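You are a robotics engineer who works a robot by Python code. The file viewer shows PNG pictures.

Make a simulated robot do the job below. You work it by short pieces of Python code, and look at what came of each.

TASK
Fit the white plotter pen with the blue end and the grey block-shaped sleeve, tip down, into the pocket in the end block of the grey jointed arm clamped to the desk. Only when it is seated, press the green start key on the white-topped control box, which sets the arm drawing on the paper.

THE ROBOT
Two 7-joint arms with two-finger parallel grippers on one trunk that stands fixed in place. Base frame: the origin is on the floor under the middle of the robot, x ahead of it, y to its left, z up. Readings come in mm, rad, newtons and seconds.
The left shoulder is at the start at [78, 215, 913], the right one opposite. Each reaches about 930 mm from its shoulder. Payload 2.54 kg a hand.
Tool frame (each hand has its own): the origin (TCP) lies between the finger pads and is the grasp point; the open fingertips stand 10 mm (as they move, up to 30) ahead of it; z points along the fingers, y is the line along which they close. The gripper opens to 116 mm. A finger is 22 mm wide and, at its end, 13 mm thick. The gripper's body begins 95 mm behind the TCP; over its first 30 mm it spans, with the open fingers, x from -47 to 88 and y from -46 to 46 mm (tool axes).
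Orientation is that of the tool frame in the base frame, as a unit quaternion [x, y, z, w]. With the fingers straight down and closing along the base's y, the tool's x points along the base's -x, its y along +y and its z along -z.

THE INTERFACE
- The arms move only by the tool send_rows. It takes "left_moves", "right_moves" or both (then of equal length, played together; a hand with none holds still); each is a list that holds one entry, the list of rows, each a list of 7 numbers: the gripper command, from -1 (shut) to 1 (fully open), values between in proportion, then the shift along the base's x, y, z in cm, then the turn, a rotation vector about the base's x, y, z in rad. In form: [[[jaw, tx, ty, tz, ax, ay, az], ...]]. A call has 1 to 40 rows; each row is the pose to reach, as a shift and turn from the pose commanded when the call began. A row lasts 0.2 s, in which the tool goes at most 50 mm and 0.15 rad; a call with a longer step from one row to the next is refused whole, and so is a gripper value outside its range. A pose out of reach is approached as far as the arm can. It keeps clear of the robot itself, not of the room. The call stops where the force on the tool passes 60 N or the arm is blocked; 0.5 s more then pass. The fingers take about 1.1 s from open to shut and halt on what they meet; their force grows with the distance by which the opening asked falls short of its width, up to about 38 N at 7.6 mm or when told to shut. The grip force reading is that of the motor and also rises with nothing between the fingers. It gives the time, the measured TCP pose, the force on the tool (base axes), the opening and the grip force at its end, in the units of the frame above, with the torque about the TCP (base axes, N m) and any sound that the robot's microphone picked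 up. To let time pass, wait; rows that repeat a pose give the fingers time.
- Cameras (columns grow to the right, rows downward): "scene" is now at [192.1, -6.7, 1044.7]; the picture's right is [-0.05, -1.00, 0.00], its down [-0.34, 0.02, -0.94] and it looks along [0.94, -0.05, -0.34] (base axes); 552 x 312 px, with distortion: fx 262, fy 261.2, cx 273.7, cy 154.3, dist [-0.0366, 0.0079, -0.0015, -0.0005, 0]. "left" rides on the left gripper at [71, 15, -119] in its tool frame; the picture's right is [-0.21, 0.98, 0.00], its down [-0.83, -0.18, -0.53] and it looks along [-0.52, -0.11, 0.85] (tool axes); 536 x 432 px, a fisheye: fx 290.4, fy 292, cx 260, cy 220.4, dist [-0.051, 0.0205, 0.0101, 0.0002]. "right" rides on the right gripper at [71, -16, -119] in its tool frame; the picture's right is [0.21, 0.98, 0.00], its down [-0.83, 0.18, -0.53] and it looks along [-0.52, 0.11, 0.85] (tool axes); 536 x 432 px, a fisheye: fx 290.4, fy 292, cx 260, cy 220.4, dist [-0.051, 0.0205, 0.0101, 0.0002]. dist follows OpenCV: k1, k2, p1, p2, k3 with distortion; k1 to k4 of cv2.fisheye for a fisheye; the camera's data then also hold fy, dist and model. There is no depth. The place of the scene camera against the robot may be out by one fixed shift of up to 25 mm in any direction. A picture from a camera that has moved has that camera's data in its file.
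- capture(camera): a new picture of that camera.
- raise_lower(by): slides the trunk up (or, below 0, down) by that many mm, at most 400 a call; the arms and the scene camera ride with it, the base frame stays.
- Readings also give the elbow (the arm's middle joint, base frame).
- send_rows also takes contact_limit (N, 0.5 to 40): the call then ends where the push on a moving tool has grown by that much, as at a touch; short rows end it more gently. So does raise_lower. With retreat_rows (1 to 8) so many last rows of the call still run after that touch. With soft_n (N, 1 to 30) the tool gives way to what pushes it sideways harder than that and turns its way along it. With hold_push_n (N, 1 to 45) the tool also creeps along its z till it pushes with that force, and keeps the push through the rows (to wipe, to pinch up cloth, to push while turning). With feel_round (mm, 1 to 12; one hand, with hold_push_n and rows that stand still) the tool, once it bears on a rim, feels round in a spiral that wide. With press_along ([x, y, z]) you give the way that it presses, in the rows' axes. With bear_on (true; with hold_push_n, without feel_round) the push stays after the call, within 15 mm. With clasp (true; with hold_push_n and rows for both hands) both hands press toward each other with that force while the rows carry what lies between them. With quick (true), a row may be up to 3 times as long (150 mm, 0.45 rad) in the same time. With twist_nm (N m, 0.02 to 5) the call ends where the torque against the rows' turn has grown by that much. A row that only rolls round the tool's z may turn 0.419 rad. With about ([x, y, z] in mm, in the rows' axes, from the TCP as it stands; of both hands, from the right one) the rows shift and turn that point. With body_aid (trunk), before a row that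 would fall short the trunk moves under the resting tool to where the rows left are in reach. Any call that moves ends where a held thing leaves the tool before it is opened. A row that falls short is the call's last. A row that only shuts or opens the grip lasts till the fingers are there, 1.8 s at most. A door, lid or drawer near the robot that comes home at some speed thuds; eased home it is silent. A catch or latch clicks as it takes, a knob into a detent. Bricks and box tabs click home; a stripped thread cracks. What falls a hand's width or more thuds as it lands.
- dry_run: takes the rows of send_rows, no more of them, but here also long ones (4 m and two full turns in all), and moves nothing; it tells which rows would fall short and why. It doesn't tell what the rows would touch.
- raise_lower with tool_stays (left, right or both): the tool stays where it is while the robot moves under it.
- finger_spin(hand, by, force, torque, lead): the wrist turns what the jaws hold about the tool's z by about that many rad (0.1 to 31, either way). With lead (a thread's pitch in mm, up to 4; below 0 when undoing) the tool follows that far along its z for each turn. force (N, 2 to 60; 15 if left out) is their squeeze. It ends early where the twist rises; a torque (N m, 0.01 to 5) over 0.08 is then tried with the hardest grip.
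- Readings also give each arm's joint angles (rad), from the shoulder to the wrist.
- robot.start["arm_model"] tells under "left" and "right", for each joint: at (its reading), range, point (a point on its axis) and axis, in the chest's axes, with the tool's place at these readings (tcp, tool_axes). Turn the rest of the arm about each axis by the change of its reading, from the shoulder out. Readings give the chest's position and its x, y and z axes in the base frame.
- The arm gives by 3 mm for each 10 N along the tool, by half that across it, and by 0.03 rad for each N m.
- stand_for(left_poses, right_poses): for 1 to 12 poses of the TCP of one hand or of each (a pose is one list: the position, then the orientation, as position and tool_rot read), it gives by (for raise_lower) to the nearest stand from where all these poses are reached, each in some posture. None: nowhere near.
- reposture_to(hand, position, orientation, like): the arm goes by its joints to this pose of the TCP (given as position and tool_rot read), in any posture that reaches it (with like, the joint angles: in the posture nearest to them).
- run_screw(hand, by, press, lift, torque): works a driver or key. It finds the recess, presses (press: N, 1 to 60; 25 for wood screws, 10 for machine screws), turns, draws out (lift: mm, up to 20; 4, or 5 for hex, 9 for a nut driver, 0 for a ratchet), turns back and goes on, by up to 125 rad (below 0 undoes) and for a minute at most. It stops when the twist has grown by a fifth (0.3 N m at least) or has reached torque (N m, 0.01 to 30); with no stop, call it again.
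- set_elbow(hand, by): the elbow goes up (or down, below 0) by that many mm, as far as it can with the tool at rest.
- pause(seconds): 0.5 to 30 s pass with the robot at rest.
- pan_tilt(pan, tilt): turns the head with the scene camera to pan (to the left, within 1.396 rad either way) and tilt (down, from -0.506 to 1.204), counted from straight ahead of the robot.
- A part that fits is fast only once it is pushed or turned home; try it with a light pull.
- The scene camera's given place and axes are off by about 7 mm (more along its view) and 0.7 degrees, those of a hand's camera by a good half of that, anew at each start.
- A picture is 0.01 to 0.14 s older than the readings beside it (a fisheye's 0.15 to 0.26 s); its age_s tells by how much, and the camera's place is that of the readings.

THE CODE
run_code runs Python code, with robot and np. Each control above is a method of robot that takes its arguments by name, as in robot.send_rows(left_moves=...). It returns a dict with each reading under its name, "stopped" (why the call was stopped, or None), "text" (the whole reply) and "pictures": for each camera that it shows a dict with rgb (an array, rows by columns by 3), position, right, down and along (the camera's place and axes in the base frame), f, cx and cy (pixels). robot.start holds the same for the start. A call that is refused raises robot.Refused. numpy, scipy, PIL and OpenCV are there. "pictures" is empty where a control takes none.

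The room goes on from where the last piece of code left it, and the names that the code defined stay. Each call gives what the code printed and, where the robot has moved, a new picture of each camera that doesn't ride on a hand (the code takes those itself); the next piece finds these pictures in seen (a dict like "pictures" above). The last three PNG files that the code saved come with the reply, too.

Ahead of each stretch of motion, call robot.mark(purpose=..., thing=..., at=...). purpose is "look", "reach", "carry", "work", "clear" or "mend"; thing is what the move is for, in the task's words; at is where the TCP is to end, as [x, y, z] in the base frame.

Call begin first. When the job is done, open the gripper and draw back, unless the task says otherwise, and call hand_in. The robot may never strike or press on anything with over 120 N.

Request:
begin()

```text
The code runs in /workdir/runs/start0.
time_s: 0.0
left_position: [327.7, 65.5, 1047.7]
left_tool_rot: [0.0, 1.0, -0.001, 0.0]
left_wrist_force: [-0.2, -0.6, -0.3]
left_ft_torque: [0.02, 0.03, 0.01]
left_opening: 115.9
left_gripper_force: 0.0
left_joint angles: [2.276, 0.501, -1.232, 1.765, -0.747, 2.011, -1.567]
left_elbow: [317.3, 365.4, 1121.2]
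right_position: [361.6, -184.9, 1000.5]
right_tool_rot: [0.001, 1.0, 0.0, 0.0]
right_wrist_force: [-0.7, 0.0, -0.4]
right_ft_torque: [-0.01, 0.0, -0.03]
right_opening: 116.0
right_gripper_force: 0.0
right_joint angles: [2.311, 0.866, -1.436, 1.913, -0.824, 2.011, -1.885]
right_elbow: [253.8, -469.4, 1077.8]
trunk travel left (down, up): [-150.0, 139.0]
chest position: [47.6, 0.2, 914.3]
chest axes: [[1.0, -0.0002, 0.0], [0.0002, 1.0, 0.0], [0.0, 0.0, 1.0]]
head pan, tilt: [-0.054, 0.351]
at 0 s; pictures: scene
```

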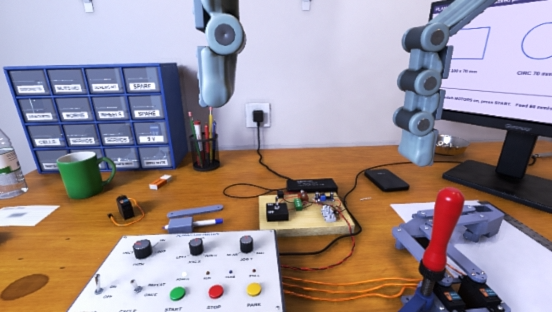

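```python
from PIL import Image
import cv2, pickle
print(robot.start.keys())
print(robot.start['arm_model'])
def save(p,name,s=2):
    im=Image.fromarray(p['rgb']); im=im.resize((im.width*s,im.height*s),Image.LANCZOS); im.save(name)
for c in ['scene','left','right']:
    r=robot.capture(camera=c)
    p=r['pictures'][c]
    print(c,{k:v for k,v in p.items() if k!='rgb'})
    save(p,c+'0.png',3 if c=='scene' else 2)
    globals()['P0_'+c]=p
```

```text
dict_keys(['stopped', 'text', 'time_s', 'left_position', 'left_tool_rot', 'left_wrist_force', 'left_ft_torque', 'left_opening', 'left_gripper_force', 'left_joint angles', 'left_elbow', 'right_position', 'right_tool_rot', 'right_wrist_force', 'right_ft_torque', 'right_opening', 'right_gripper_force', 'right_joint angles', 'right_elbow', 'trunk travel left (down, up)', 'chest position', 'chest axes', 'head pan, tilt', 'pictures', 'arm_model'])
{'left': {'at': [2.27643, 0.50108, -1.2315, 1.7654, -0.74718, 2.00992, -1.56748], 'range': [[-1.15192, 2.96706], [-0.40143, 2.56563], [-2.56563, 2.56563], [0.03491, 2.51327], [-2.86234, 2.86234], [-2.00713, 2.00713], [-3.00197, 3.00197]], 'point': [[30.0, 150.6, 0.0], [30.0, 215.0, 0.0], [100.1, 265.4, 59.7], [266.3, 366.6, 210.0], [279.6, 274.4, 269.7], [279.0, 65.4, 368.4], [279.0, 65.3, 313.4]], 'axis': [[0.0, -1.0, 0.0], [-0.6485, 0.0, 0.7613], [-0.6676, -0.4804, -0.5687], [0.7332, -0.2919, -0.6141], [0.0025, 0.9043, -0.4269], [1.0, -0.0025, 0.0006], [-0.0006, 0.0019, 1.0]], 'slides': [False, False, False, False, False, False, False], 'tcp': [279.2, 64.9, 133.4], 'tool_axes': [[-1.0, -0.0009, -0.0006], [-0.0009, 1.0, -0.002], [0.0006, -0.0019, -1.0]]}, 'right': {'at': [2.31012, 0.86551, -1.43623, 1.91288, -0.82327, 2.00992, -1.88426], 'range': [[-1.15192, 2.96706], [-0.40143, 2.56563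], [-2.56563, 2.56563], [0.03491, 2.51327], [-2.86234, 2.86234], [-2.00713, 2.00713], [-3.00197, 3.00197]], 'point': [[30.0, -150.6, 0.0], [30.0, -215.0, 0.0], [80.3, -295.0, 45.9], [207.0, -468.7, 165.0], [249.6, -385.1, 223.6], [314.2, -186.1, 322.1], [314.2, -186.1, 267.1]], 'axis': [[0.0, -1.0, 0.0], [0.6737, 0.0, -0.739], [0.479, -0.7615, 0.4367], [-0.7431, -0.0869, 0.6635], [0.2795, 0.8606, 0.4258], [-0.9511, 0.3089, -0.0001], [0.0003, 0.0005, -1.0]], 'slides': [False, False, False, False, False, False, False], 'tcp': [314.3, -186.0, 87.1], 'tool_axes': [[-1.0, 0.0006, -0.0003], [0.0006, 1.0, 0.0005], [0.0003, 0.0005, -1.0]]}}
scene {'position': array([ 192.1,   -6.7, 1044.7]), 'right': array([-0.0539, -0.9985,  0.    ]), 'down': array([-0.3424,  0.0185, -0.9394]), 'along': array([ 0.938 , -0.0507, -0.3429]), 'f': 262.0, 'cx': 273.7, 'cy': 154.3, 'fy': 261.2, 'dist': array([-0.0366,  0.0079, -0.0015, -0.0005,  0.    ]), 'model': 'radial', 'age_s': 0.044}
left {'position': array([ 257. ,   81.9, 1164.4]), 'right': array([ 0.2141,  0.9768, -0.0031]), 'down': array([ 0.826 , -0.1794,  0.5344]), 'along': array([ 0.5214, -0.1169, -0.8452]), 'f': 290.4, 'cx': 260.0, 'cy': 220.4, 'fy': 292.0, 'dist': array([-0.051 ,  0.0205,  0.0101,  0.0002]), 'model': 'fisheye', 'age_s': 0.17}
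right {'position': array([ 290.2, -201.5, 1121.3]), 'right': array([-0.2144,  0.9768, -0.0015]), 'down': array([0.8257, 0.1821, 0.5338]), 'along': array([ 0.5217,  0.1132, -0.8456]), 'f': 290.4, 'cx': 260.0, 'cy': 220.4, 'fy': 292.0, 'dist': array([-0.051 ,  0.0205,  0.0101,  0.0002]), 'model': 'fisheye', 'age_s': 0.231}
at 0 s; pictures: scene0.png, left0.png, right0.png
```

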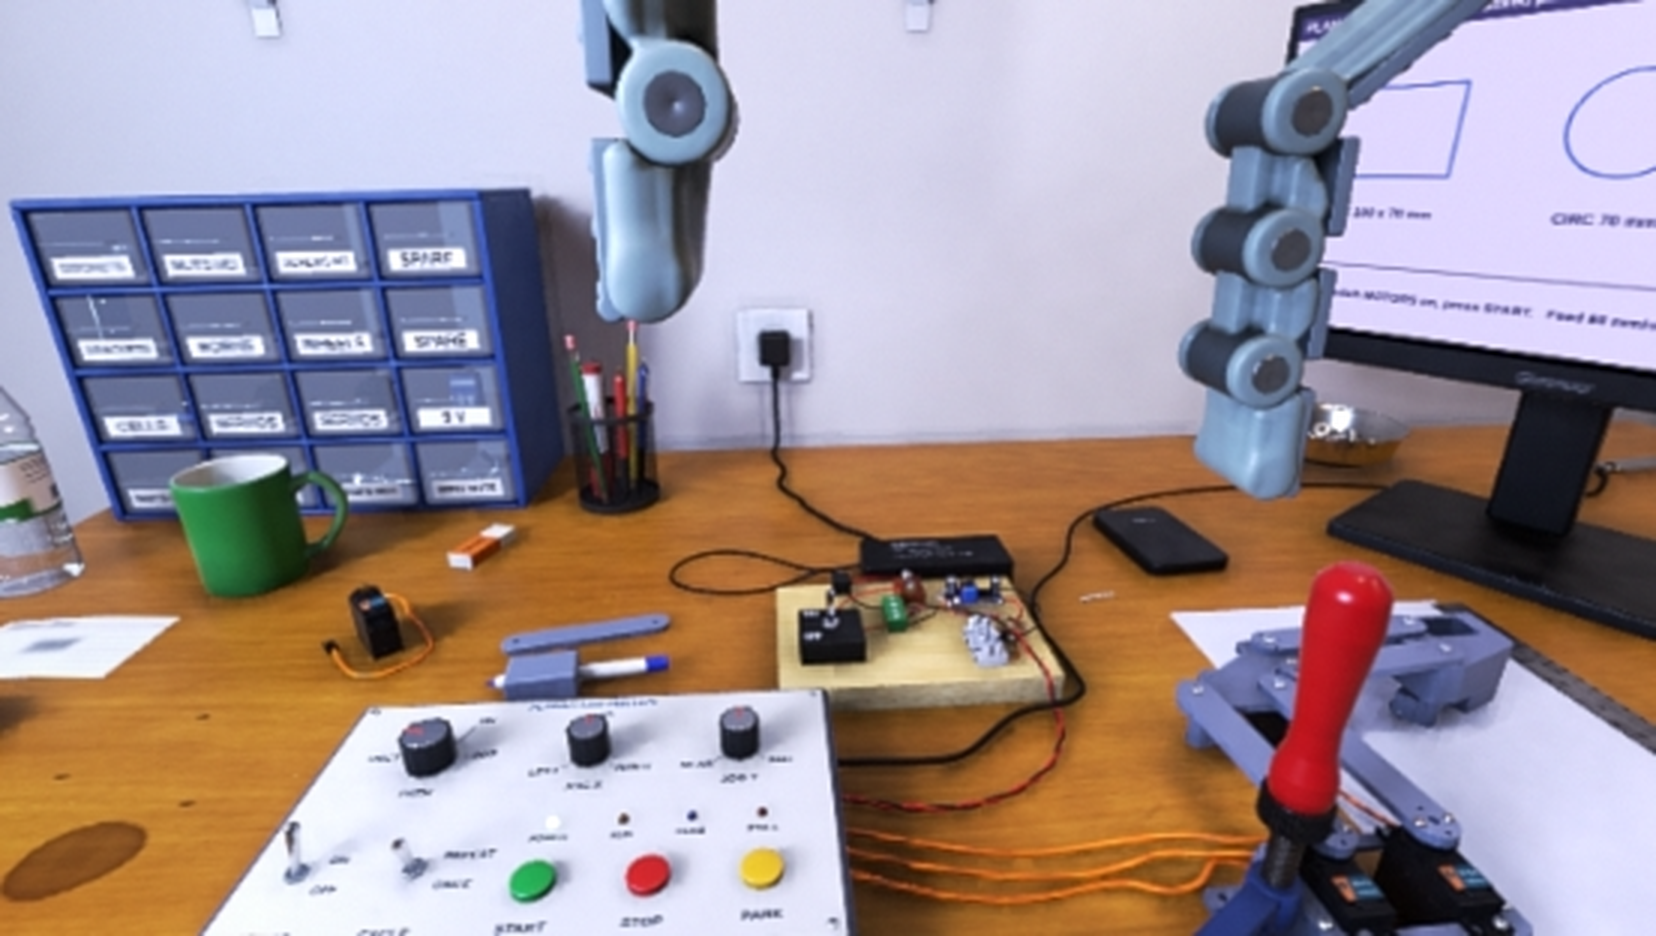

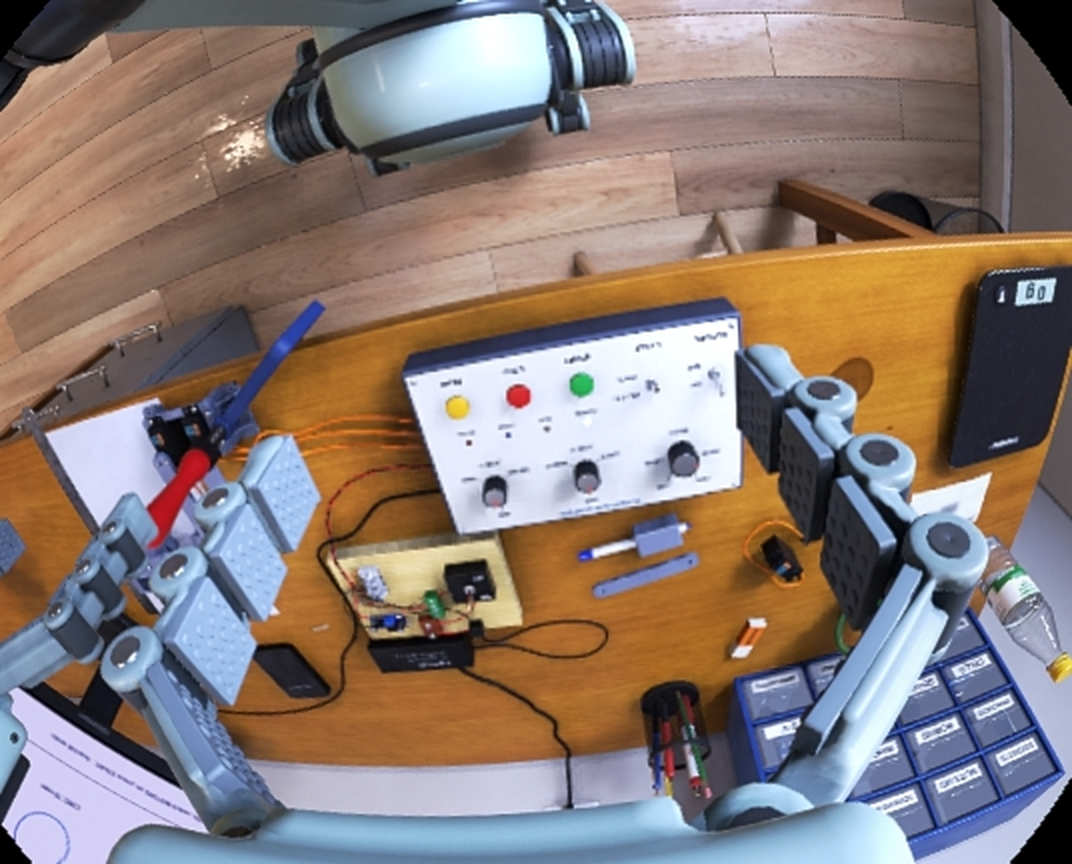

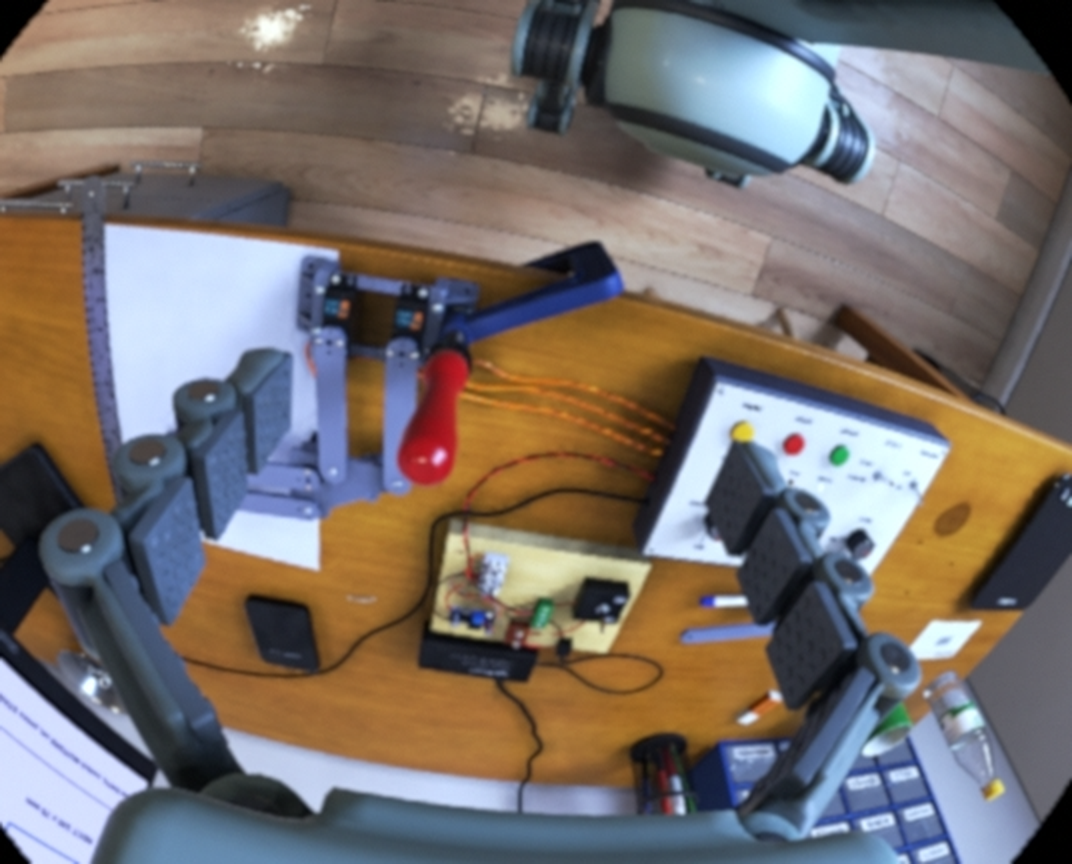

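```python
from scipy.spatial.transform import Rotation as R
def ray(p,u,v):
    K=np.array([[p['f'],0,p['cx']],[0,p['fy'],p['cy']],[0,0,1.]])
    pt=np.array([[[u,v]]],float)
    if p['model']=='fisheye':
        x,y=cv2.fisheye.undistortPoints(pt,K,np.array(p['dist'],float))[0,0]
    else:
        x,y=cv2.undistortPoints(pt,K,np.array(p['dist'],float))[0,0]
    d=x*p['right']+y*p['down']+p['along']
    return np.array(p['position'],float),d/np.linalg.norm(d)
def proj(p,X):
    X=np.atleast_2d(np.array(X,float))-p['position']
    Q=np.stack([X@p['right'],X@p['down'],X@p['along']],1)
    K=np.array([[p['f'],0,p['cx']],[0,p['fy'],p['cy']],[0,0,1.]])
    if p['model']=='fisheye':
        r=np.hypot(Q[:,0],Q[:,1]); th=np.arctan2(r,Q[:,2]); k=p['dist']
        td=th*(1+k[0]*th**2+k[1]*th**4+k[2]*th**6+k[3]*th**8)
        return np.stack([p['f']*td*Q[:,0]/r+p['cx'],p['fy']*td*Q[:,1]/r+p['cy']],1)
    return cv2.projectPoints(Q,np.zeros(3),np.zeros(3),K,np.array(p['dist'],float))[0][:,0]
def onz(p,u,v,z):
    o,d=ray(p,u,v); return o+d*(z-o[2])/d[2]
def tri(*obs):
    A=np.zeros((3,3));b=np.zeros(3);rs=[]
    for p,u,v in obs:
        o,d=ray(p,u,v);M=np.eye(3)-np.outer(d,d);A+=M;b+=M@o;rs.append((o,M))
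    X=np.linalg.solve(A,b)
    return X.round(1),[round(float(np.linalg.norm(M@(X-o))),1) for o,M in rs]
def crop(p,box,name,s=8,grid=10,rot=False):
    from PIL import ImageDraw
    x0,y0,x1,y1=box
    im=Image.fromarray(p['rgb']).crop(box).resize(((x1-x0)*s,(y1-y0)*s),Image.BICUBIC)
    d=ImageDraw.Draw(im)
    if grid:
        for x in range((x0//grid+1)*grid,x1,grid):
            X=(x-x0+.5)*s; d.line([(X,0),(X,8)],fill=(255,255,0)); d.text((X+2,8),str(x),fill=(255,255,0))
        for y in range((y0//grid+1)*grid,y1,grid):
            Y=(y-y0+.5)*s; d.line([(0,Y),(8,Y)],fill=(255,255,0)); d.text((10,Y-4),str(y),fill=(255,255,0))
    if rot: im=im.rotate(180)
    im.save(name)
    return im
np.set_printoptions(precision=3,suppress=True)
crop(P0_scene,(150,190,240,245),'a.png',12)
crop(P0_left,(270,240,370,310),'b.png',12)
crop(P0_scene,(380,180,552,312),'c.png',7)
```

```text
at 0 s; pictures: a.png, b.png, c.png
```

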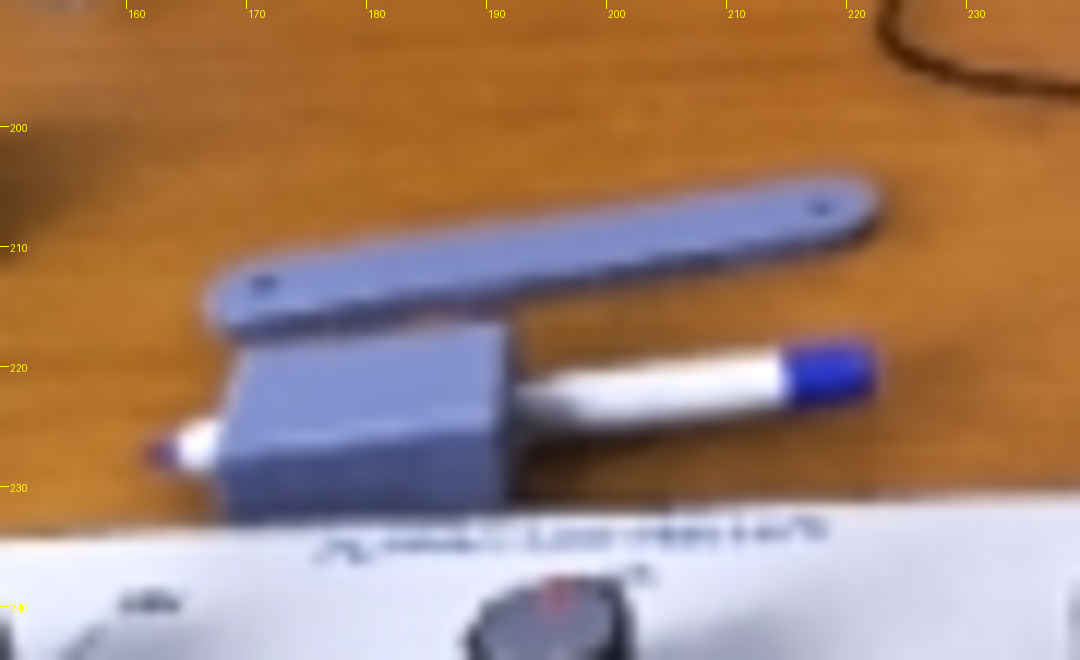

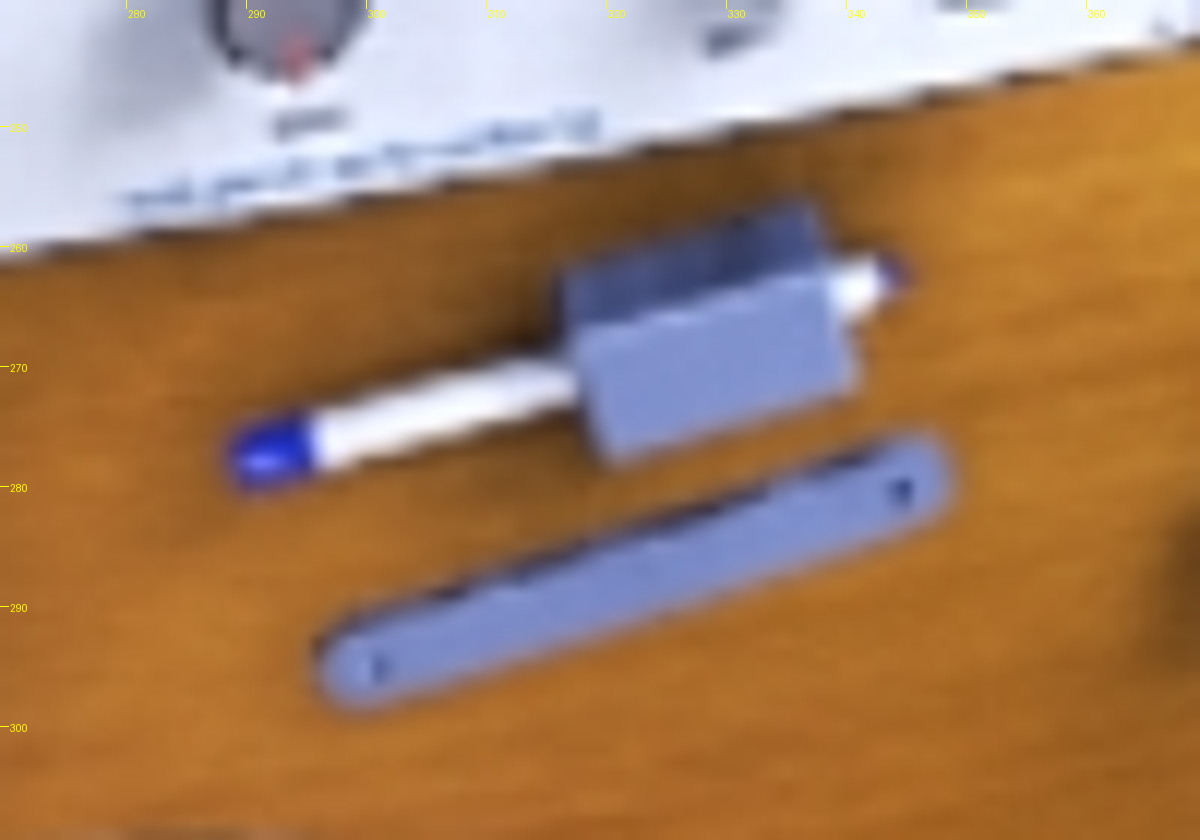

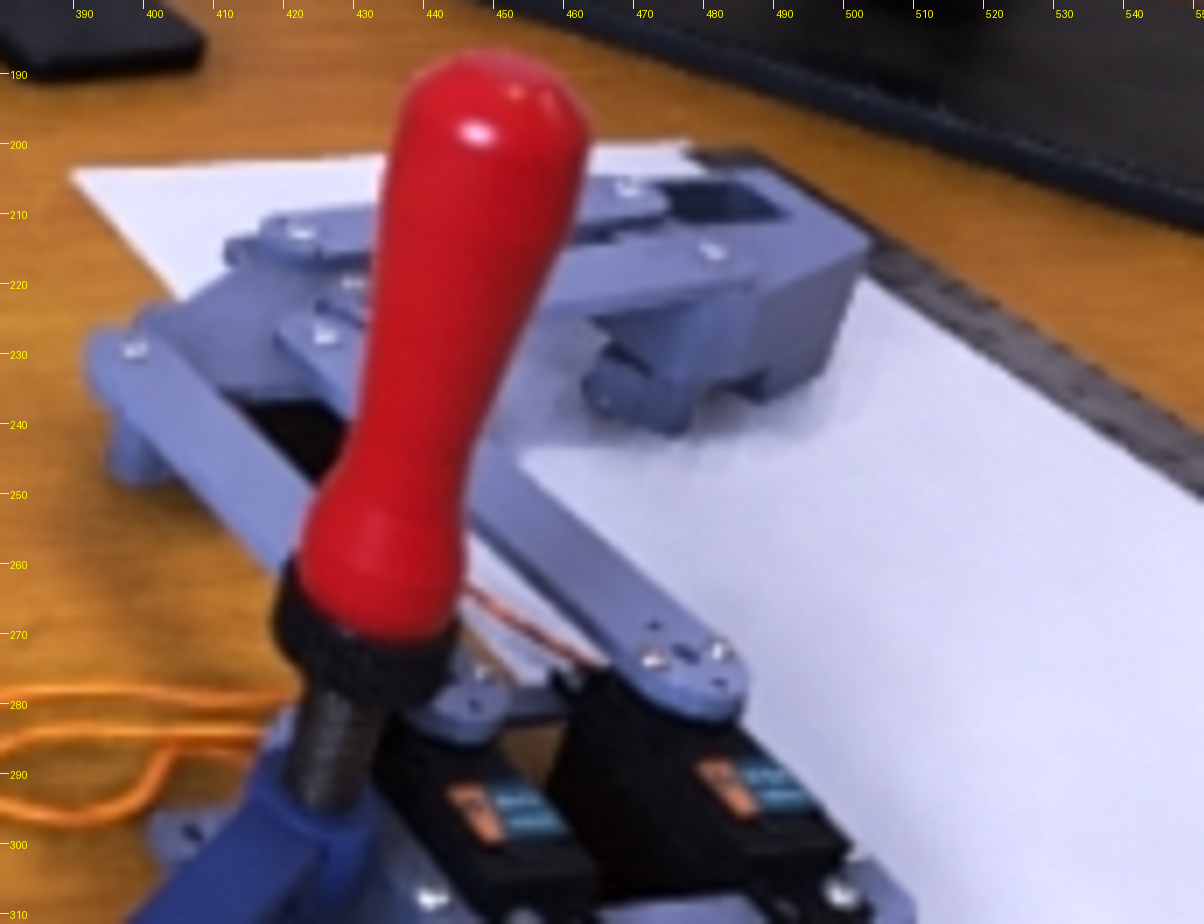

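```python
crop(P0_right,(80,110,330,330),'a.png',5)
crop(P0_right,(310,170,490,340),'b.png',6)
crop(P0_left,(190,140,390,290),'c.png',6)
```

```text
at 0 s; pictures: a.png, b.png, c.png
```

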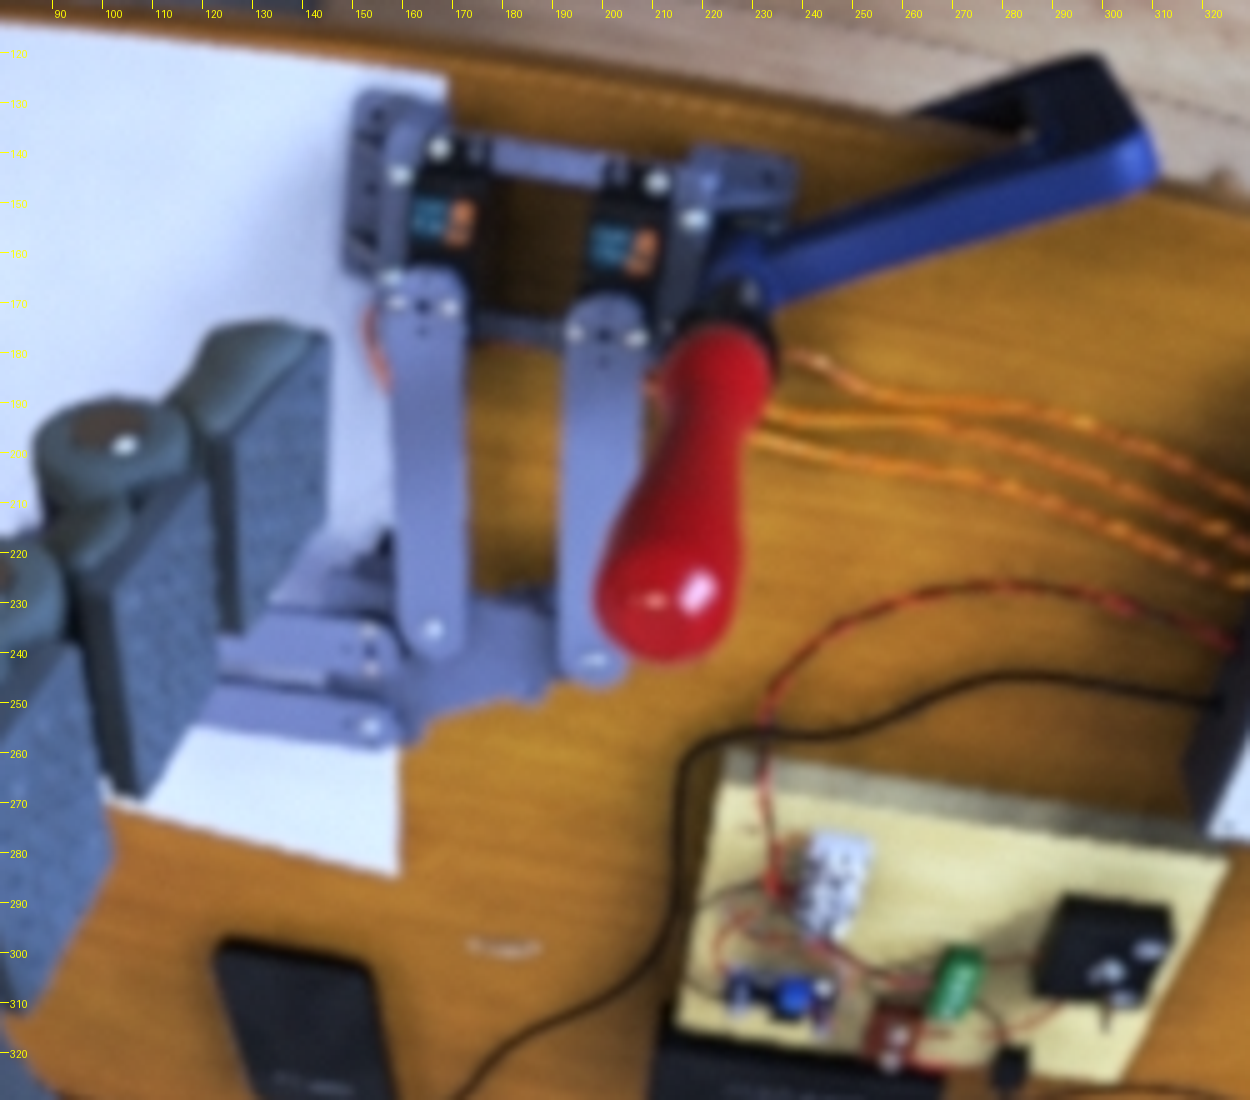

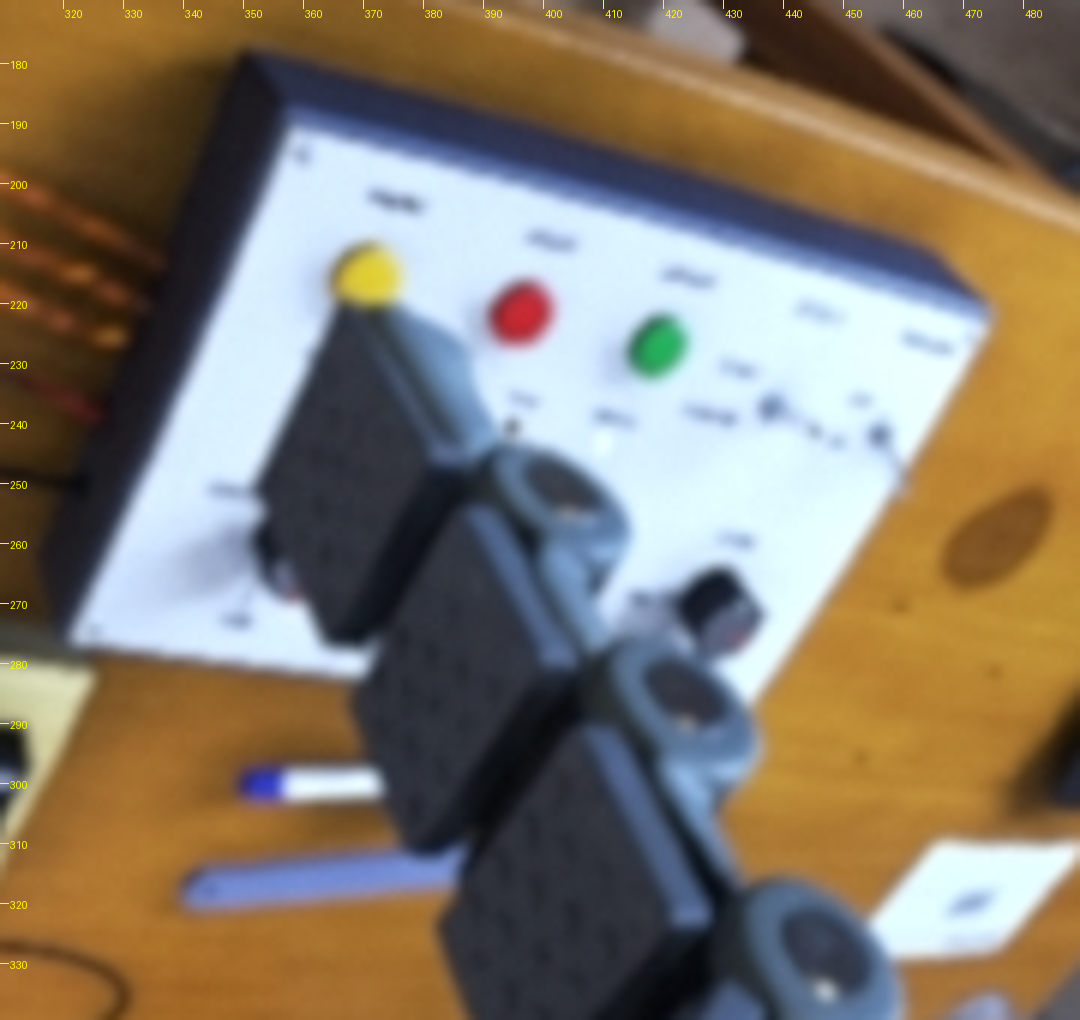

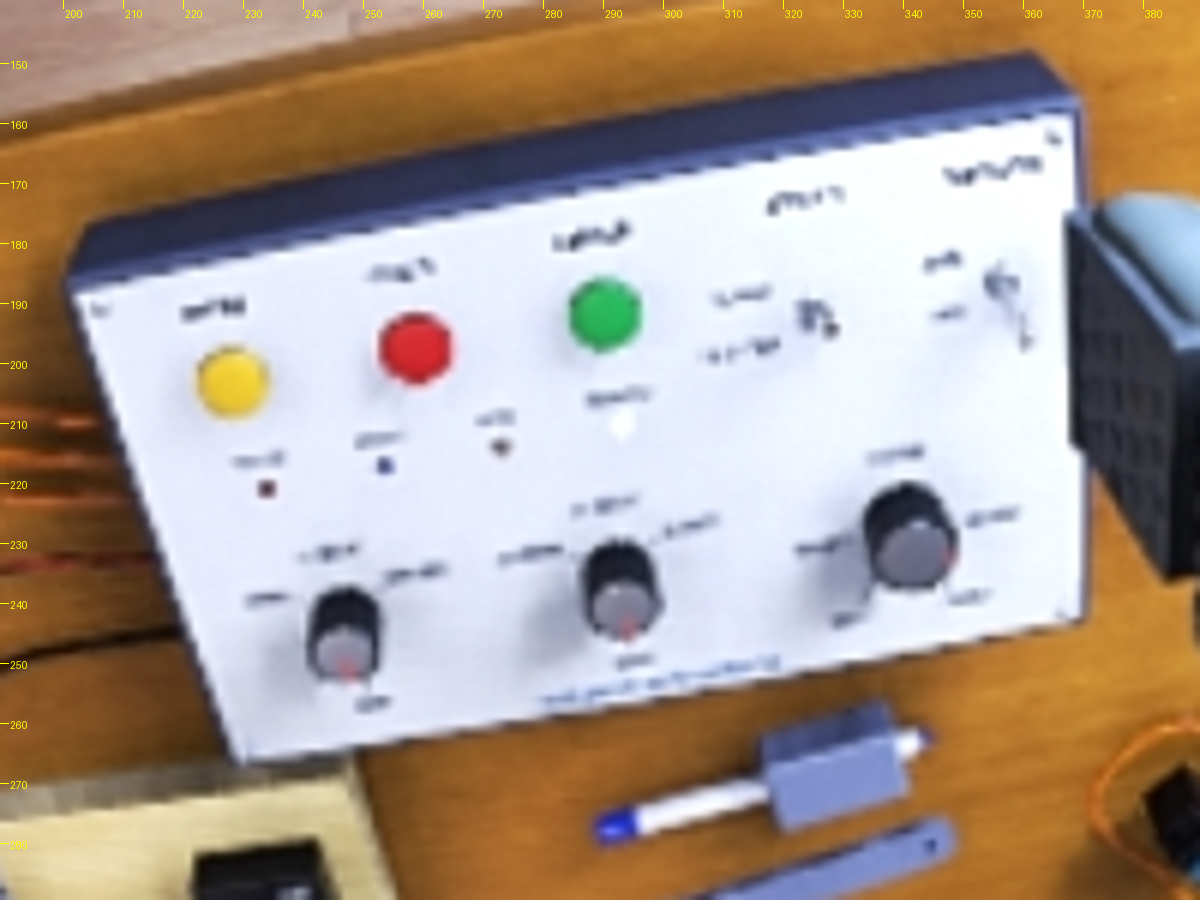

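```python
S,L,Rr=P0_scene,P0_left,P0_right
def s3(x,y): return (S,x/3-1/3,y/3-1/3)
pts={
'green':[s3(532,879),(L,290.3,191.8),(Rr,419.2,227)],
'red':[s3(647,874),(L,258.8,197.2),(Rr,396.3,221.5)],
'yellow':[s3(762,866),(L,228.2,203),(Rr,370.5,215)],
'blue/white':[(S,214.7,221),(L,295.7,276),(Rr,356.6,300.2)],
'blue end':[(S,222.3,220.5),(L,288.7,277.8),(Rr,349.4,300.3)],
'link hole':[(S,217.8,206.8),(L,301,295),(Rr,344.5,317.6)],
'link hole2':[(S,171.4,213.1),(L,344.6,280.3)],
'tip':[(S,161.5,227.4),(L,345.3,262)],
'sl1':[(S,167.7,227.3),(L,338.6,261.8)],
'sl2':[(S,191.6,225.3),(L,317.4,267.6)],
'sl3':[(S,191.7,216.3),(L,320.4,278.2)],
'sl4':[(S,169.8,218.3),(L,341.2,271.7)],
'box fr':[s3(825,690),(L,229.5,267),(Rr,320.5,277)],
'box nr':[(L,201.5,187.5),(Rr,357.8,189.5)],
'paper':[(S,389.8,204),(Rr,159.4,285)],
'scr1':[(S,398.8,229.3),(Rr,198.5,241.4)],
'scr2':[(S,426,227.4),(Rr,166.2,235.3)],
'scr3':[(S,422.6,212.7),(Rr,153.7,254.7)],
'shaft':[(S,477.4,273),(Rr,164,170.6)],
'knot':[s3(75,860),(Rr,475.5,259)],
'clip':[s3(1098,598),(Rr,180.5,299),(L,160,314)],
}
for k,v in pts.items():
    print(k,tri(*v), tri(*[o for o in v if o[0] is not S]) if len(v)==3 else '')
```

```text
green (array([451. ,  92.6, 777.8]), [14.2, 10.2, 7.5]) (array([449.9,  83.4, 793.1]), [1.6, 1.6])
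red (array([451. ,  45.1, 777.6]), [13.8, 10.1, 7.5]) (array([449.5,  37.2, 792.9]), [2.0, 2.0])
yellow (array([451.1,  -2.7, 777.8]), [12.6, 9.6, 6.5]) (array([449. ,  -8.9, 792.7]), [1.8, 1.8])
blue/white (array([654. ,  76.6, 745. ]), [15.9, 11.5, 8.5]) (array([644. ,  65.9, 763.2]), [2.7, 2.7])
blue end (array([657.7,  62.1, 743.2]), [15.8, 11.4, 8.7]) (array([647.4,  51.9, 761.6]), [2.9, 2.9])
link hole (array([719.3,  80.1, 738. ]), [15.8, 11.6, 7.6]) (array([706.9,  69.2, 756. ]), [2.1, 2.1])
link hole2 (array([678.8, 172. , 748.3]), [13.5, 13.5]) 
tip (array([627. , 174.4, 750. ]), [13.8, 13.8]) 
sl1 (array([619.6, 160.1, 754.6]), [13.3, 13.3]) 
sl2 (array([628. , 118.5, 751.2]), [12.5, 12.5]) 
sl3 (array([649.7, 122. , 758.2]), [13.5, 13.5]) 
sl4 (array([643.7, 163.5, 758.1]), [12.9, 12.9]) 
box fr (array([580.1, -36.7, 773.8]), [13.4, 9.6, 8.8]) (array([572.1, -41.8, 791.4]), [3.1, 3.1])
box nr (array([417.6, -41.3, 789.5]), [2.2, 2.2]) 
paper (array([ 737.3, -320.1,  712.5]), [4.7, 4.7]) 
scr1 (array([ 557.7, -240.1,  771.9]), [4.5, 4.5]) 
scr2 (array([ 559.8, -291.5,  770.8]), [3.8, 3.8]) 
scr3 (array([ 603.9, -312.1,  771.7]), [3.6, 3.6]) 
shaft (array([ 453.3, -300.3,  770.5]), [3.9, 3.9]) 
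knot (array([546.6, 404.6, 687.6]), [7.0, 7.0]) 
clip (array([ 736. , -266.8,  734.5]), [11.4, 7.7, 9.0]) (array([ 719.7, -263.6,  753.4]), [3.7, 3.7])
at 0 s; pictures: none, as the robot has not moved
```

```python
from scipy.optimize import least_squares
import copy
def adj(p,c):
    # c: 3 shift (camera axes, mm), 3 rot (camera axes, rad)
    A=np.stack([p['right'],p['down'],p['along']],1)
    U,_,Vt=np.linalg.svd(A);A=U@Vt
    q=dict(p);q['position']=p['position']+A@c[:3]
    B=A@R.from_rotvec(c[3:6]).as_matrix()
    q['right'],q['down'],q['along']=B.T
    return q
PICS={'S0':('scene',S),'L0':('left',L),'R0':('right',Rr)}
OBS={}
for k,v in pts.items():
    OBS[k]=[({id(S):'S0',id(L):'L0',id(Rr):'R0'}[id(o[0])],o[1],o[2]) for o in v]
def BA(OBS,extra=None,verbose=True,sig=0.6):
    names=list(OBS)
    X0=np.array([tri(*[(PICS[n][1],u,v) for n,u,v in OBS[k]])[0] for k in names])
    pn=list(PICS)
    ci={'scene':0,'left':1,'right':2}
    def unpack(x):
        C=x[:18].reshape(3,6); D=x[18:18+6*len(pn)].reshape(-1,6); X=x[18+6*len(pn):].reshape(-1,3)
        return C,D,X
    def pics(C,D): return {n:adj(PICS[n][1],C[ci[PICS[n][0]]]+D[i]) for i,n in enumerate(pn)}
    def res(x):
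        C,D,X=unpack(x);Q=pics(C,D);r=[]
        for k,Xk in zip(names,X):
            for n,u,v in OBS[k]:
                r+=list((proj(Q[n],Xk)[0]-[u,v])/sig)
        r+=list(C[0]/[15,15,15,.01,.01,.01])
        for i in (1,2): r+=list(C[i]/[2.5,2.5,3,.005,.005,.005])
        r+=list((D/[.4,.4,.4,.0015,.0015,.0015]).ravel())
        if extra: r+=list(extra(dict(zip(names,X))))
        return np.array(r)
    x0=np.r_[np.zeros(18+6*len(pn)),X0.ravel()]
    xs=np.r_[np.tile([1,1,1,.002,.002,.002],3+len(pn)),np.ones(X0.size)]
    s=least_squares(res,x0,x_scale=xs,loss='soft_l1',f_scale=1.5)
    C,D,X=unpack(s.x);Q=pics(C,D)
    if verbose:
        print(C)
        for k,Xk in zip(names,X):
            print(k,Xk.round(1),[(n,(proj(Q[n],Xk)[0]-[u,v]).round(1).tolist()) for n,u,v in OBS[k]])
    return C,Q,dict(zip(names,X))
C,Q,X=BA(OBS)
print(Q['S0']['position']-S['position'])
crop(P0_scene,(455,190,515,250),'a.png',16,5)
crop(P0_left,(0,180,150,330),'b.png',7)
crop(P0_scene,(420,0,552,130),'c.png',8)
```

```text
[[ 10.272 -13.503  11.335   0.005   0.012   0.007]
 [  0.165   0.665  -1.436  -0.002   0.001  -0.004]
 [  0.219  -1.112   1.407   0.003   0.      0.   ]]
green [450.3  83.3 791.2] [('S0', [-0.2, -0.1]), ('L0', [-0.1, -0.2]), ('R0', [-0.2, 0.1])]
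red [449.7  37.1 791.6] [('S0', [0.1, -0.0]), ('L0', [0.1, -0.0]), ('R0', [0.0, -0.0])]
yellow [449.   -9.3 792.7] [('S0', [0.1, 0.4]), ('L0', [-0.1, 0.1]), ('R0', [0.1, 0.4])]
blue/white [645.8  67.1 760.7] [('S0', [0.4, 0.0]), ('L0', [0.2, 0.0]), ('R0', [0.2, -0.0])]
blue end [649.3  53.  758.9] [('S0', [0.4, -0.0]), ('L0', [0.3, 0.1]), ('R0', [0.1, -0.1])]
link hole [708.7  70.2 754.1] [('S0', [0.2, 0.2]), ('L0', [-0.0, -0.2]), ('R0', [0.1, 0.5])]
link hole2 [687.4 163.5 755.9] [('S0', [-0.0, 0.0]), ('L0', [-0.0, 0.0])]
tip [634.6 165.8 758.4] [('S0', [0.2, -0.2]), ('L0', [0.2, -0.2])]
sl1 [626.6 151.4 763.4] [('S0', [0.0, -0.0]), ('L0', [0.0, -0.0])]
sl2 [634.4 109.9 760.3] [('S0', [-0.1, 0.1]), ('L0', [-0.1, 0.2])]
sl3 [657.7 113.6 765.9] [('S0', [0.2, -0.1]), ('L0', [0.1, -0.2])]
sl4 [650.9 154.7 766.7] [('S0', [-0.2, 0.2]), ('L0', [-0.2, 0.2])]
box fr [572.9 -42.3 789.2] [('S0', [-0.7, -0.7]), ('L0', [-0.2, 0.0]), ('R0', [-0.3, -0.8])]
box nr [417.5 -41.8 789.3] [('L0', [0.1, 0.2]), ('R0', [0.0, -0.2])]
paper [ 688.  -304.9  757.5] [('S0', [-0.2, -0.2]), ('R0', [-0.1, -0.2])]
scr1 [ 532.  -234.1  806.9] [('S0', [-0.0, -0.1]), ('R0', [-0.0, -0.1])]
scr2 [ 533.3 -280.3  806.2] [('S0', [0.1, 0.1]), ('R0', [0.1, 0.1])]
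scr3 [ 571.9 -298.5  807.8] [('S0', [0.1, 0.2]), ('R0', [0.1, 0.2])]
shaft [ 438.6 -288.6  804.3] [('S0', [-0.0, -0.0]), ('R0', [-0.0, -0.0])]
knot [513.1 326.3 747.3] [('S0', [-0.0, -0.1]), ('R0', [-0.1, -0.1])]
clip [ 720.9 -263.9  752.7] [('S0', [-0.2, 0.1]), ('R0', [-0.0, -0.1]), ('L0', [-0.2, 0.2])]
[ 14.711 -11.088   8.803]
at 0 s; pictures: a.png, b.png, c.png
```

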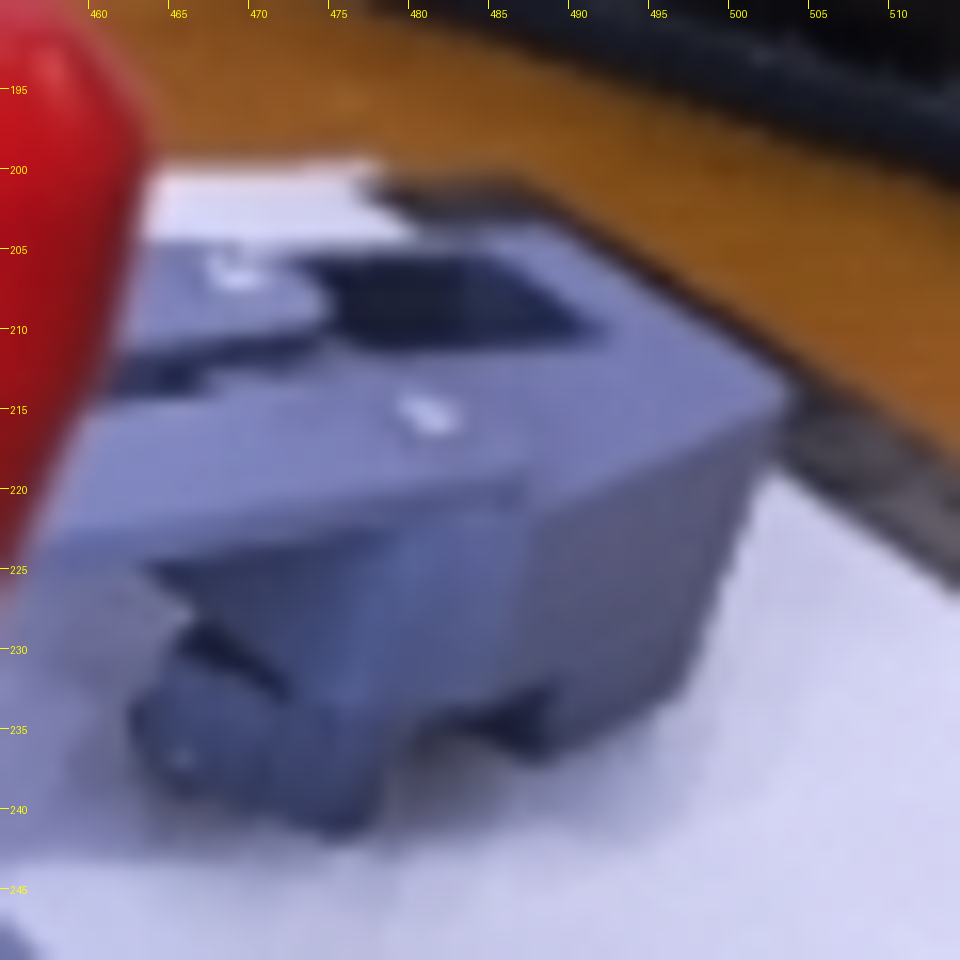

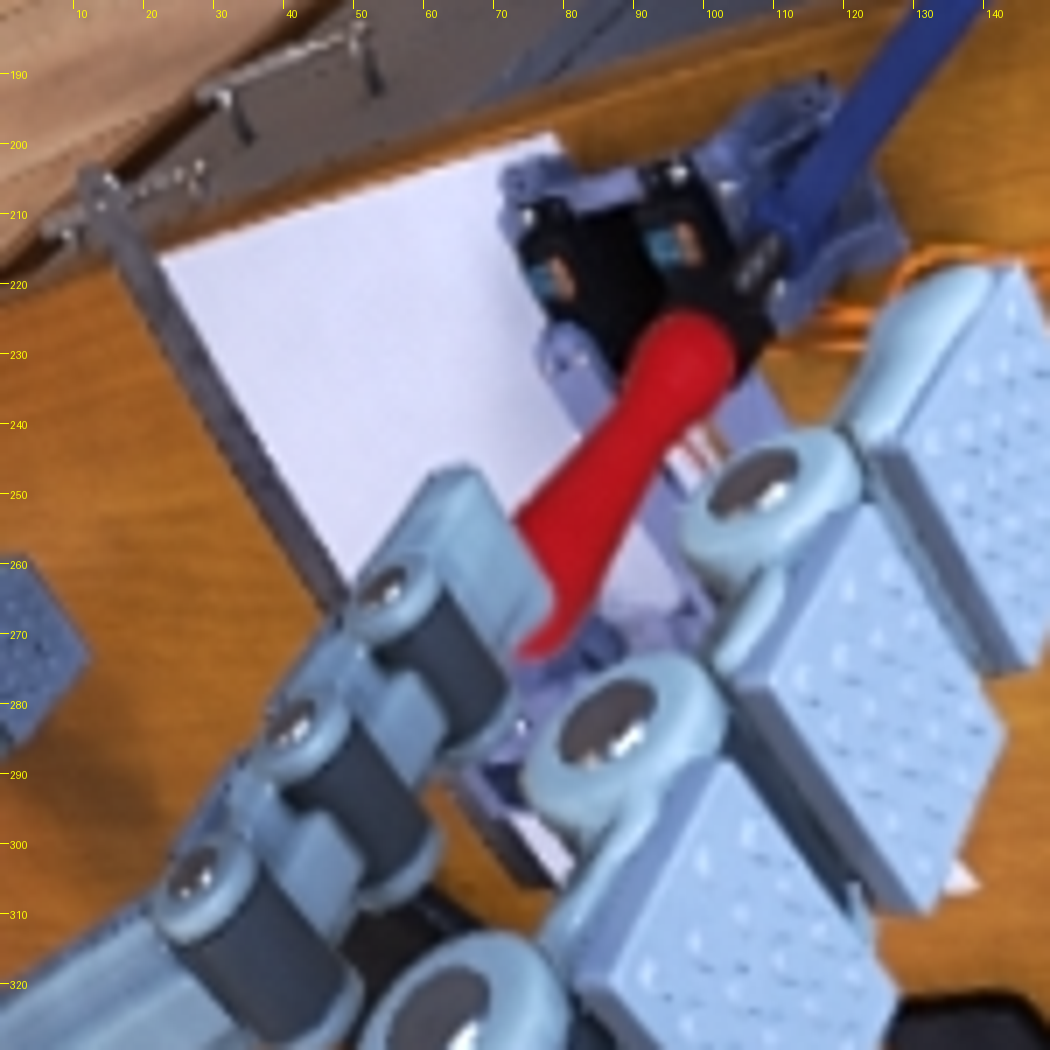

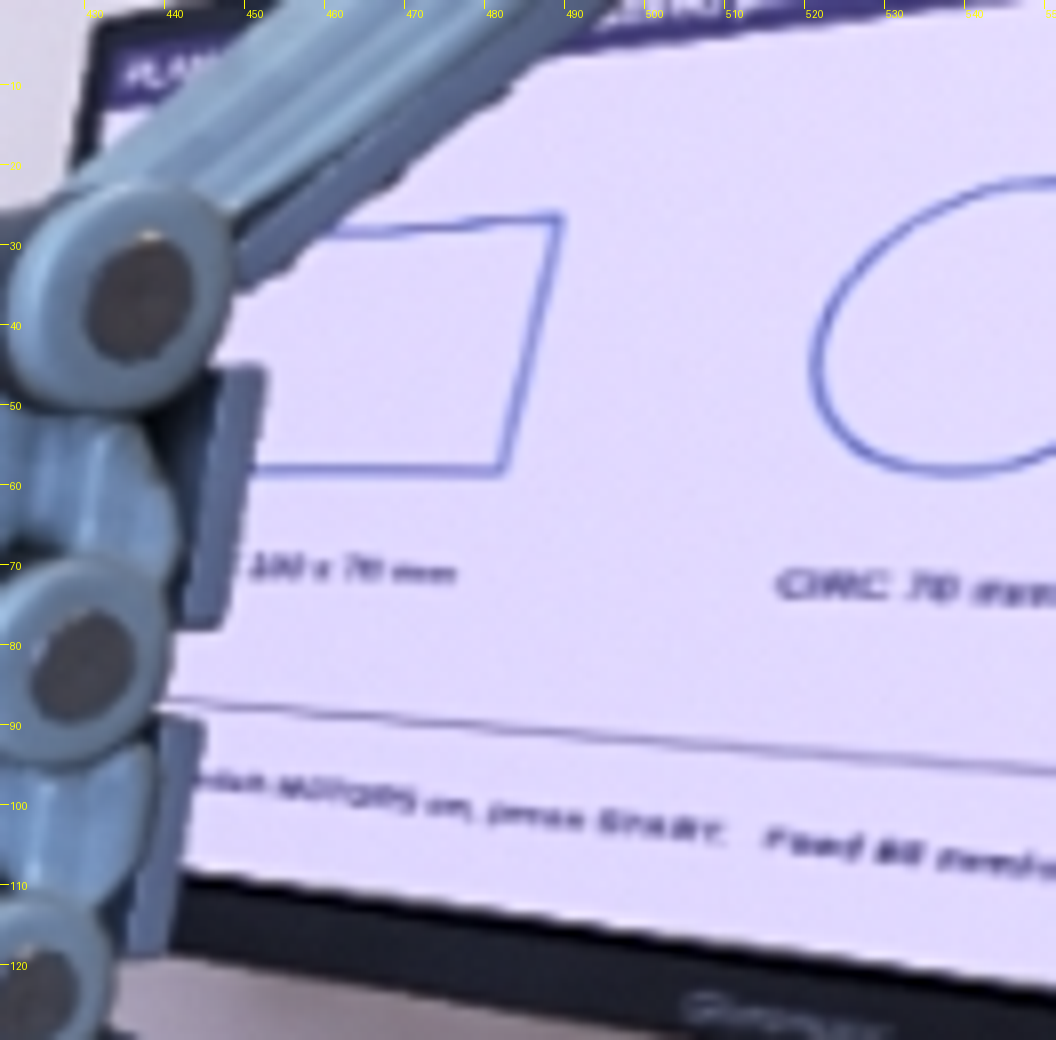

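```python
OBS['shaft'].append(('L0',80.5,230.5))
OBS['scrA']=[('S0',481.3,215.5),('L0',74,283.3)]
OBS['paper'].append(('L0',139.5,306.3))
OBS['paper2']=[('L0',78.5,198.3),('R0',168.8,124.5)]
OBS['servoscrew']=[('S0',441.3,308),('L0',96.3,204),('R0',211,145.7)]
def extra(X):
    z=X['knot'][2]
    return [(X['paper'][2]-z)/.5,(X['paper2'][2]-z)/.5,(X['clip'][2]-z-1)/.7,(X['link hole'][2]-X['link hole2'][2])/.5,
      (X['green'][2]-X['yellow'][2])/.5,(X['scr1'][2]-X['scr2'][2])/.5,(X['box fr'][2]-X['box nr'][2])/1]+[(X[k][2]-X['sl1'][2])/.5 for k in('sl2','sl3','sl4')]
C,Q,X=BA(OBS,extra)
for z in (798,802,806):
    print(z,[onz(Q['S0'],u,v,z).round(1) for u,v in [(484.5,205.5),(492.7,211),(477.3,211.4),(470.5,205.8),(488.5,203.3),(503.8,214),(488,221.8)]])
print('handle top',tri((Q['S0'],449,192),(Q['R0'],213,232)))
print('switch',tri((Q['S0'],277,198),(Q['R0'],300.5,314)))
for u,v in [(443,176),(480,159),(552,210),(469,161)]: print('mon base',onz(Q['S0'],u,v,755))
```

```text
[[ 11.52  -15.886  10.214   0.003   0.01    0.013]
 [  0.262   0.83   -1.223  -0.003   0.001  -0.005]
 [  0.237  -1.328   1.249   0.002   0.004   0.003]]
green [449.1  83.4 794.6] [('S0', [-0.0, -0.2]), ('L0', [-0.1, -0.3]), ('R0', [0.0, 0.1])]
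red [448.9  37.5 794.1] [('S0', [0.1, -0.1]), ('L0', [0.1, -0.2]), ('R0', [-0.0, -0.1])]
yellow [448.6  -8.7 794.6] [('S0', [-0.0, 0.3]), ('L0', [-0.1, -0.2]), ('R0', [-0.1, 0.5])]
blue/white [644.3  67.5 763.3] [('S0', [0.4, 0.0]), ('L0', [0.2, 0.0]), ('R0', [0.2, -0.0])]
blue end [647.9  53.6 761.4] [('S0', [0.3, -0.0]), ('L0', [0.2, 0.1]), ('R0', [0.1, -0.2])]
link hole [706.2  70.5 757.4] [('S0', [0.1, 0.1]), ('L0', [-0.1, -0.1]), ('R0', [0.3, 0.5])]
link hole2 [687.2 164.1 757.4] [('S0', [0.1, 0.4]), ('L0', [0.2, 0.2])]
tip [630.7 165.2 763.3] [('S0', [0.2, -0.1]), ('L0', [0.1, -0.2])]
sl1 [623.  150.9 768. ] [('S0', [-0.0, -0.0]), ('L0', [-0.0, 0.0])]
sl2 [627.4 109.1 768. ] [('S0', [-0.5, -0.3]), ('L0', [-0.5, -0.0])]
sl3 [656.7 114.  768.1] [('S0', [0.2, 0.0]), ('L0', [0.2, -0.1])]
sl4 [650.8 155.3 768.1] [('S0', [-0.0, 0.5]), ('L0', [0.1, 0.4])]
box fr [571.7 -41.6 791.4] [('S0', [-1.0, -0.9]), ('L0', [-0.3, -0.1]), ('R0', [-0.3, -0.6])]
box nr [417.1 -41.  791.6] [('L0', [0.1, -0.1]), ('R0', [-0.1, 0.0])]
paper [ 690.8 -305.3  753.6] [('S0', [-0.8, 0.2]), ('R0', [-0.5, -0.5]), ('L0', [0.1, 0.3])]
scr1 [ 530.1 -232.9  808.2] [('S0', [-0.3, -0.1]), ('R0', [-0.2, -0.3])]
scr2 [ 530.6 -278.4  808.2] [('S0', [0.0, -0.2]), ('R0', [0.0, -0.1])]
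scr3 [ 569.4 -296.8  809.1] [('S0', [-0.0, -0.0]), ('R0', [-0.0, -0.0])]
shaft [ 436.8 -286.9  805.6] [('S0', [-0.3, 0.0]), ('R0', [-0.1, -0.5]), ('L0', [-0.3, 0.4])]
knot [510.4 324.7 753.5] [('S0', [0.1, -0.2]), ('R0', [0.5, -0.2])]
clip [ 718.7 -262.2  754.4] [('S0', [-0.4, -0.4]), ('R0', [-0.0, 0.2]), ('L0', [-0.5, -0.5])]
scrA [ 555.1 -394.7  806. ] [('S0', [-0.0, 0.0]), ('L0', [-0.1, 0.0])]
paper2 [ 394.2 -300.4  753.5] [('L0', [0.1, -0.2]), ('R0', [-0.1, 0.1])]
servoscrew [ 404.2 -234.1  789.7] [('S0', [11.4, 0.9]), ('L0', [0.6, 1.0]), ('R0', [0.7, 2.0])]
798 [array([ 596.9, -439.9,  798. ]), array([ 577.7, -439.2,  798. ]), array([ 579.4, -410.3,  798. ]), array([ 598.7, -412.8,  798. ]), array([ 603.5, -454.1,  798. ]), array([ 566.5, -450.7,  798. ]), array([ 547.4, -402.8,  798. ])]
802 [array([ 590.9, -433.4,  802. ]), array([ 571.9, -432.7,  802. ]), array([ 573.6, -404.2,  802. ]), array([ 592.6, -406.7,  802. ]), array([ 597.4, -447.4,  802. ]), array([ 560.9, -444. ,  802. ]), array([ 542.2, -396.9,  802. ])]
806 [array([ 584.8, -426.9,  806. ]), array([ 566.2, -426.2,  806. ]), array([ 567.9, -398.2,  806. ]), array([ 586.5, -400.6,  806. ]), array([ 591.2, -440.6,  806. ]), array([ 555.3, -437.3,  806. ]), array([ 536.9, -390.9,  806. ])]
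handle top (array([ 424.2, -209.5,  930.4]), [0.2, 0.2])
switch (array([646. , -52.8, 808.2]), [0.7, 0.7])
mon base [ 816.999 -522.703  755.   ]
mon base [ 927.625 -729.168  755.   ]
mon base [ 629.628 -638.702  755.   ]
mon base [ 914.841 -680.27   755.   ]
at 0 s; pictures: none, as the robot has not moved
```

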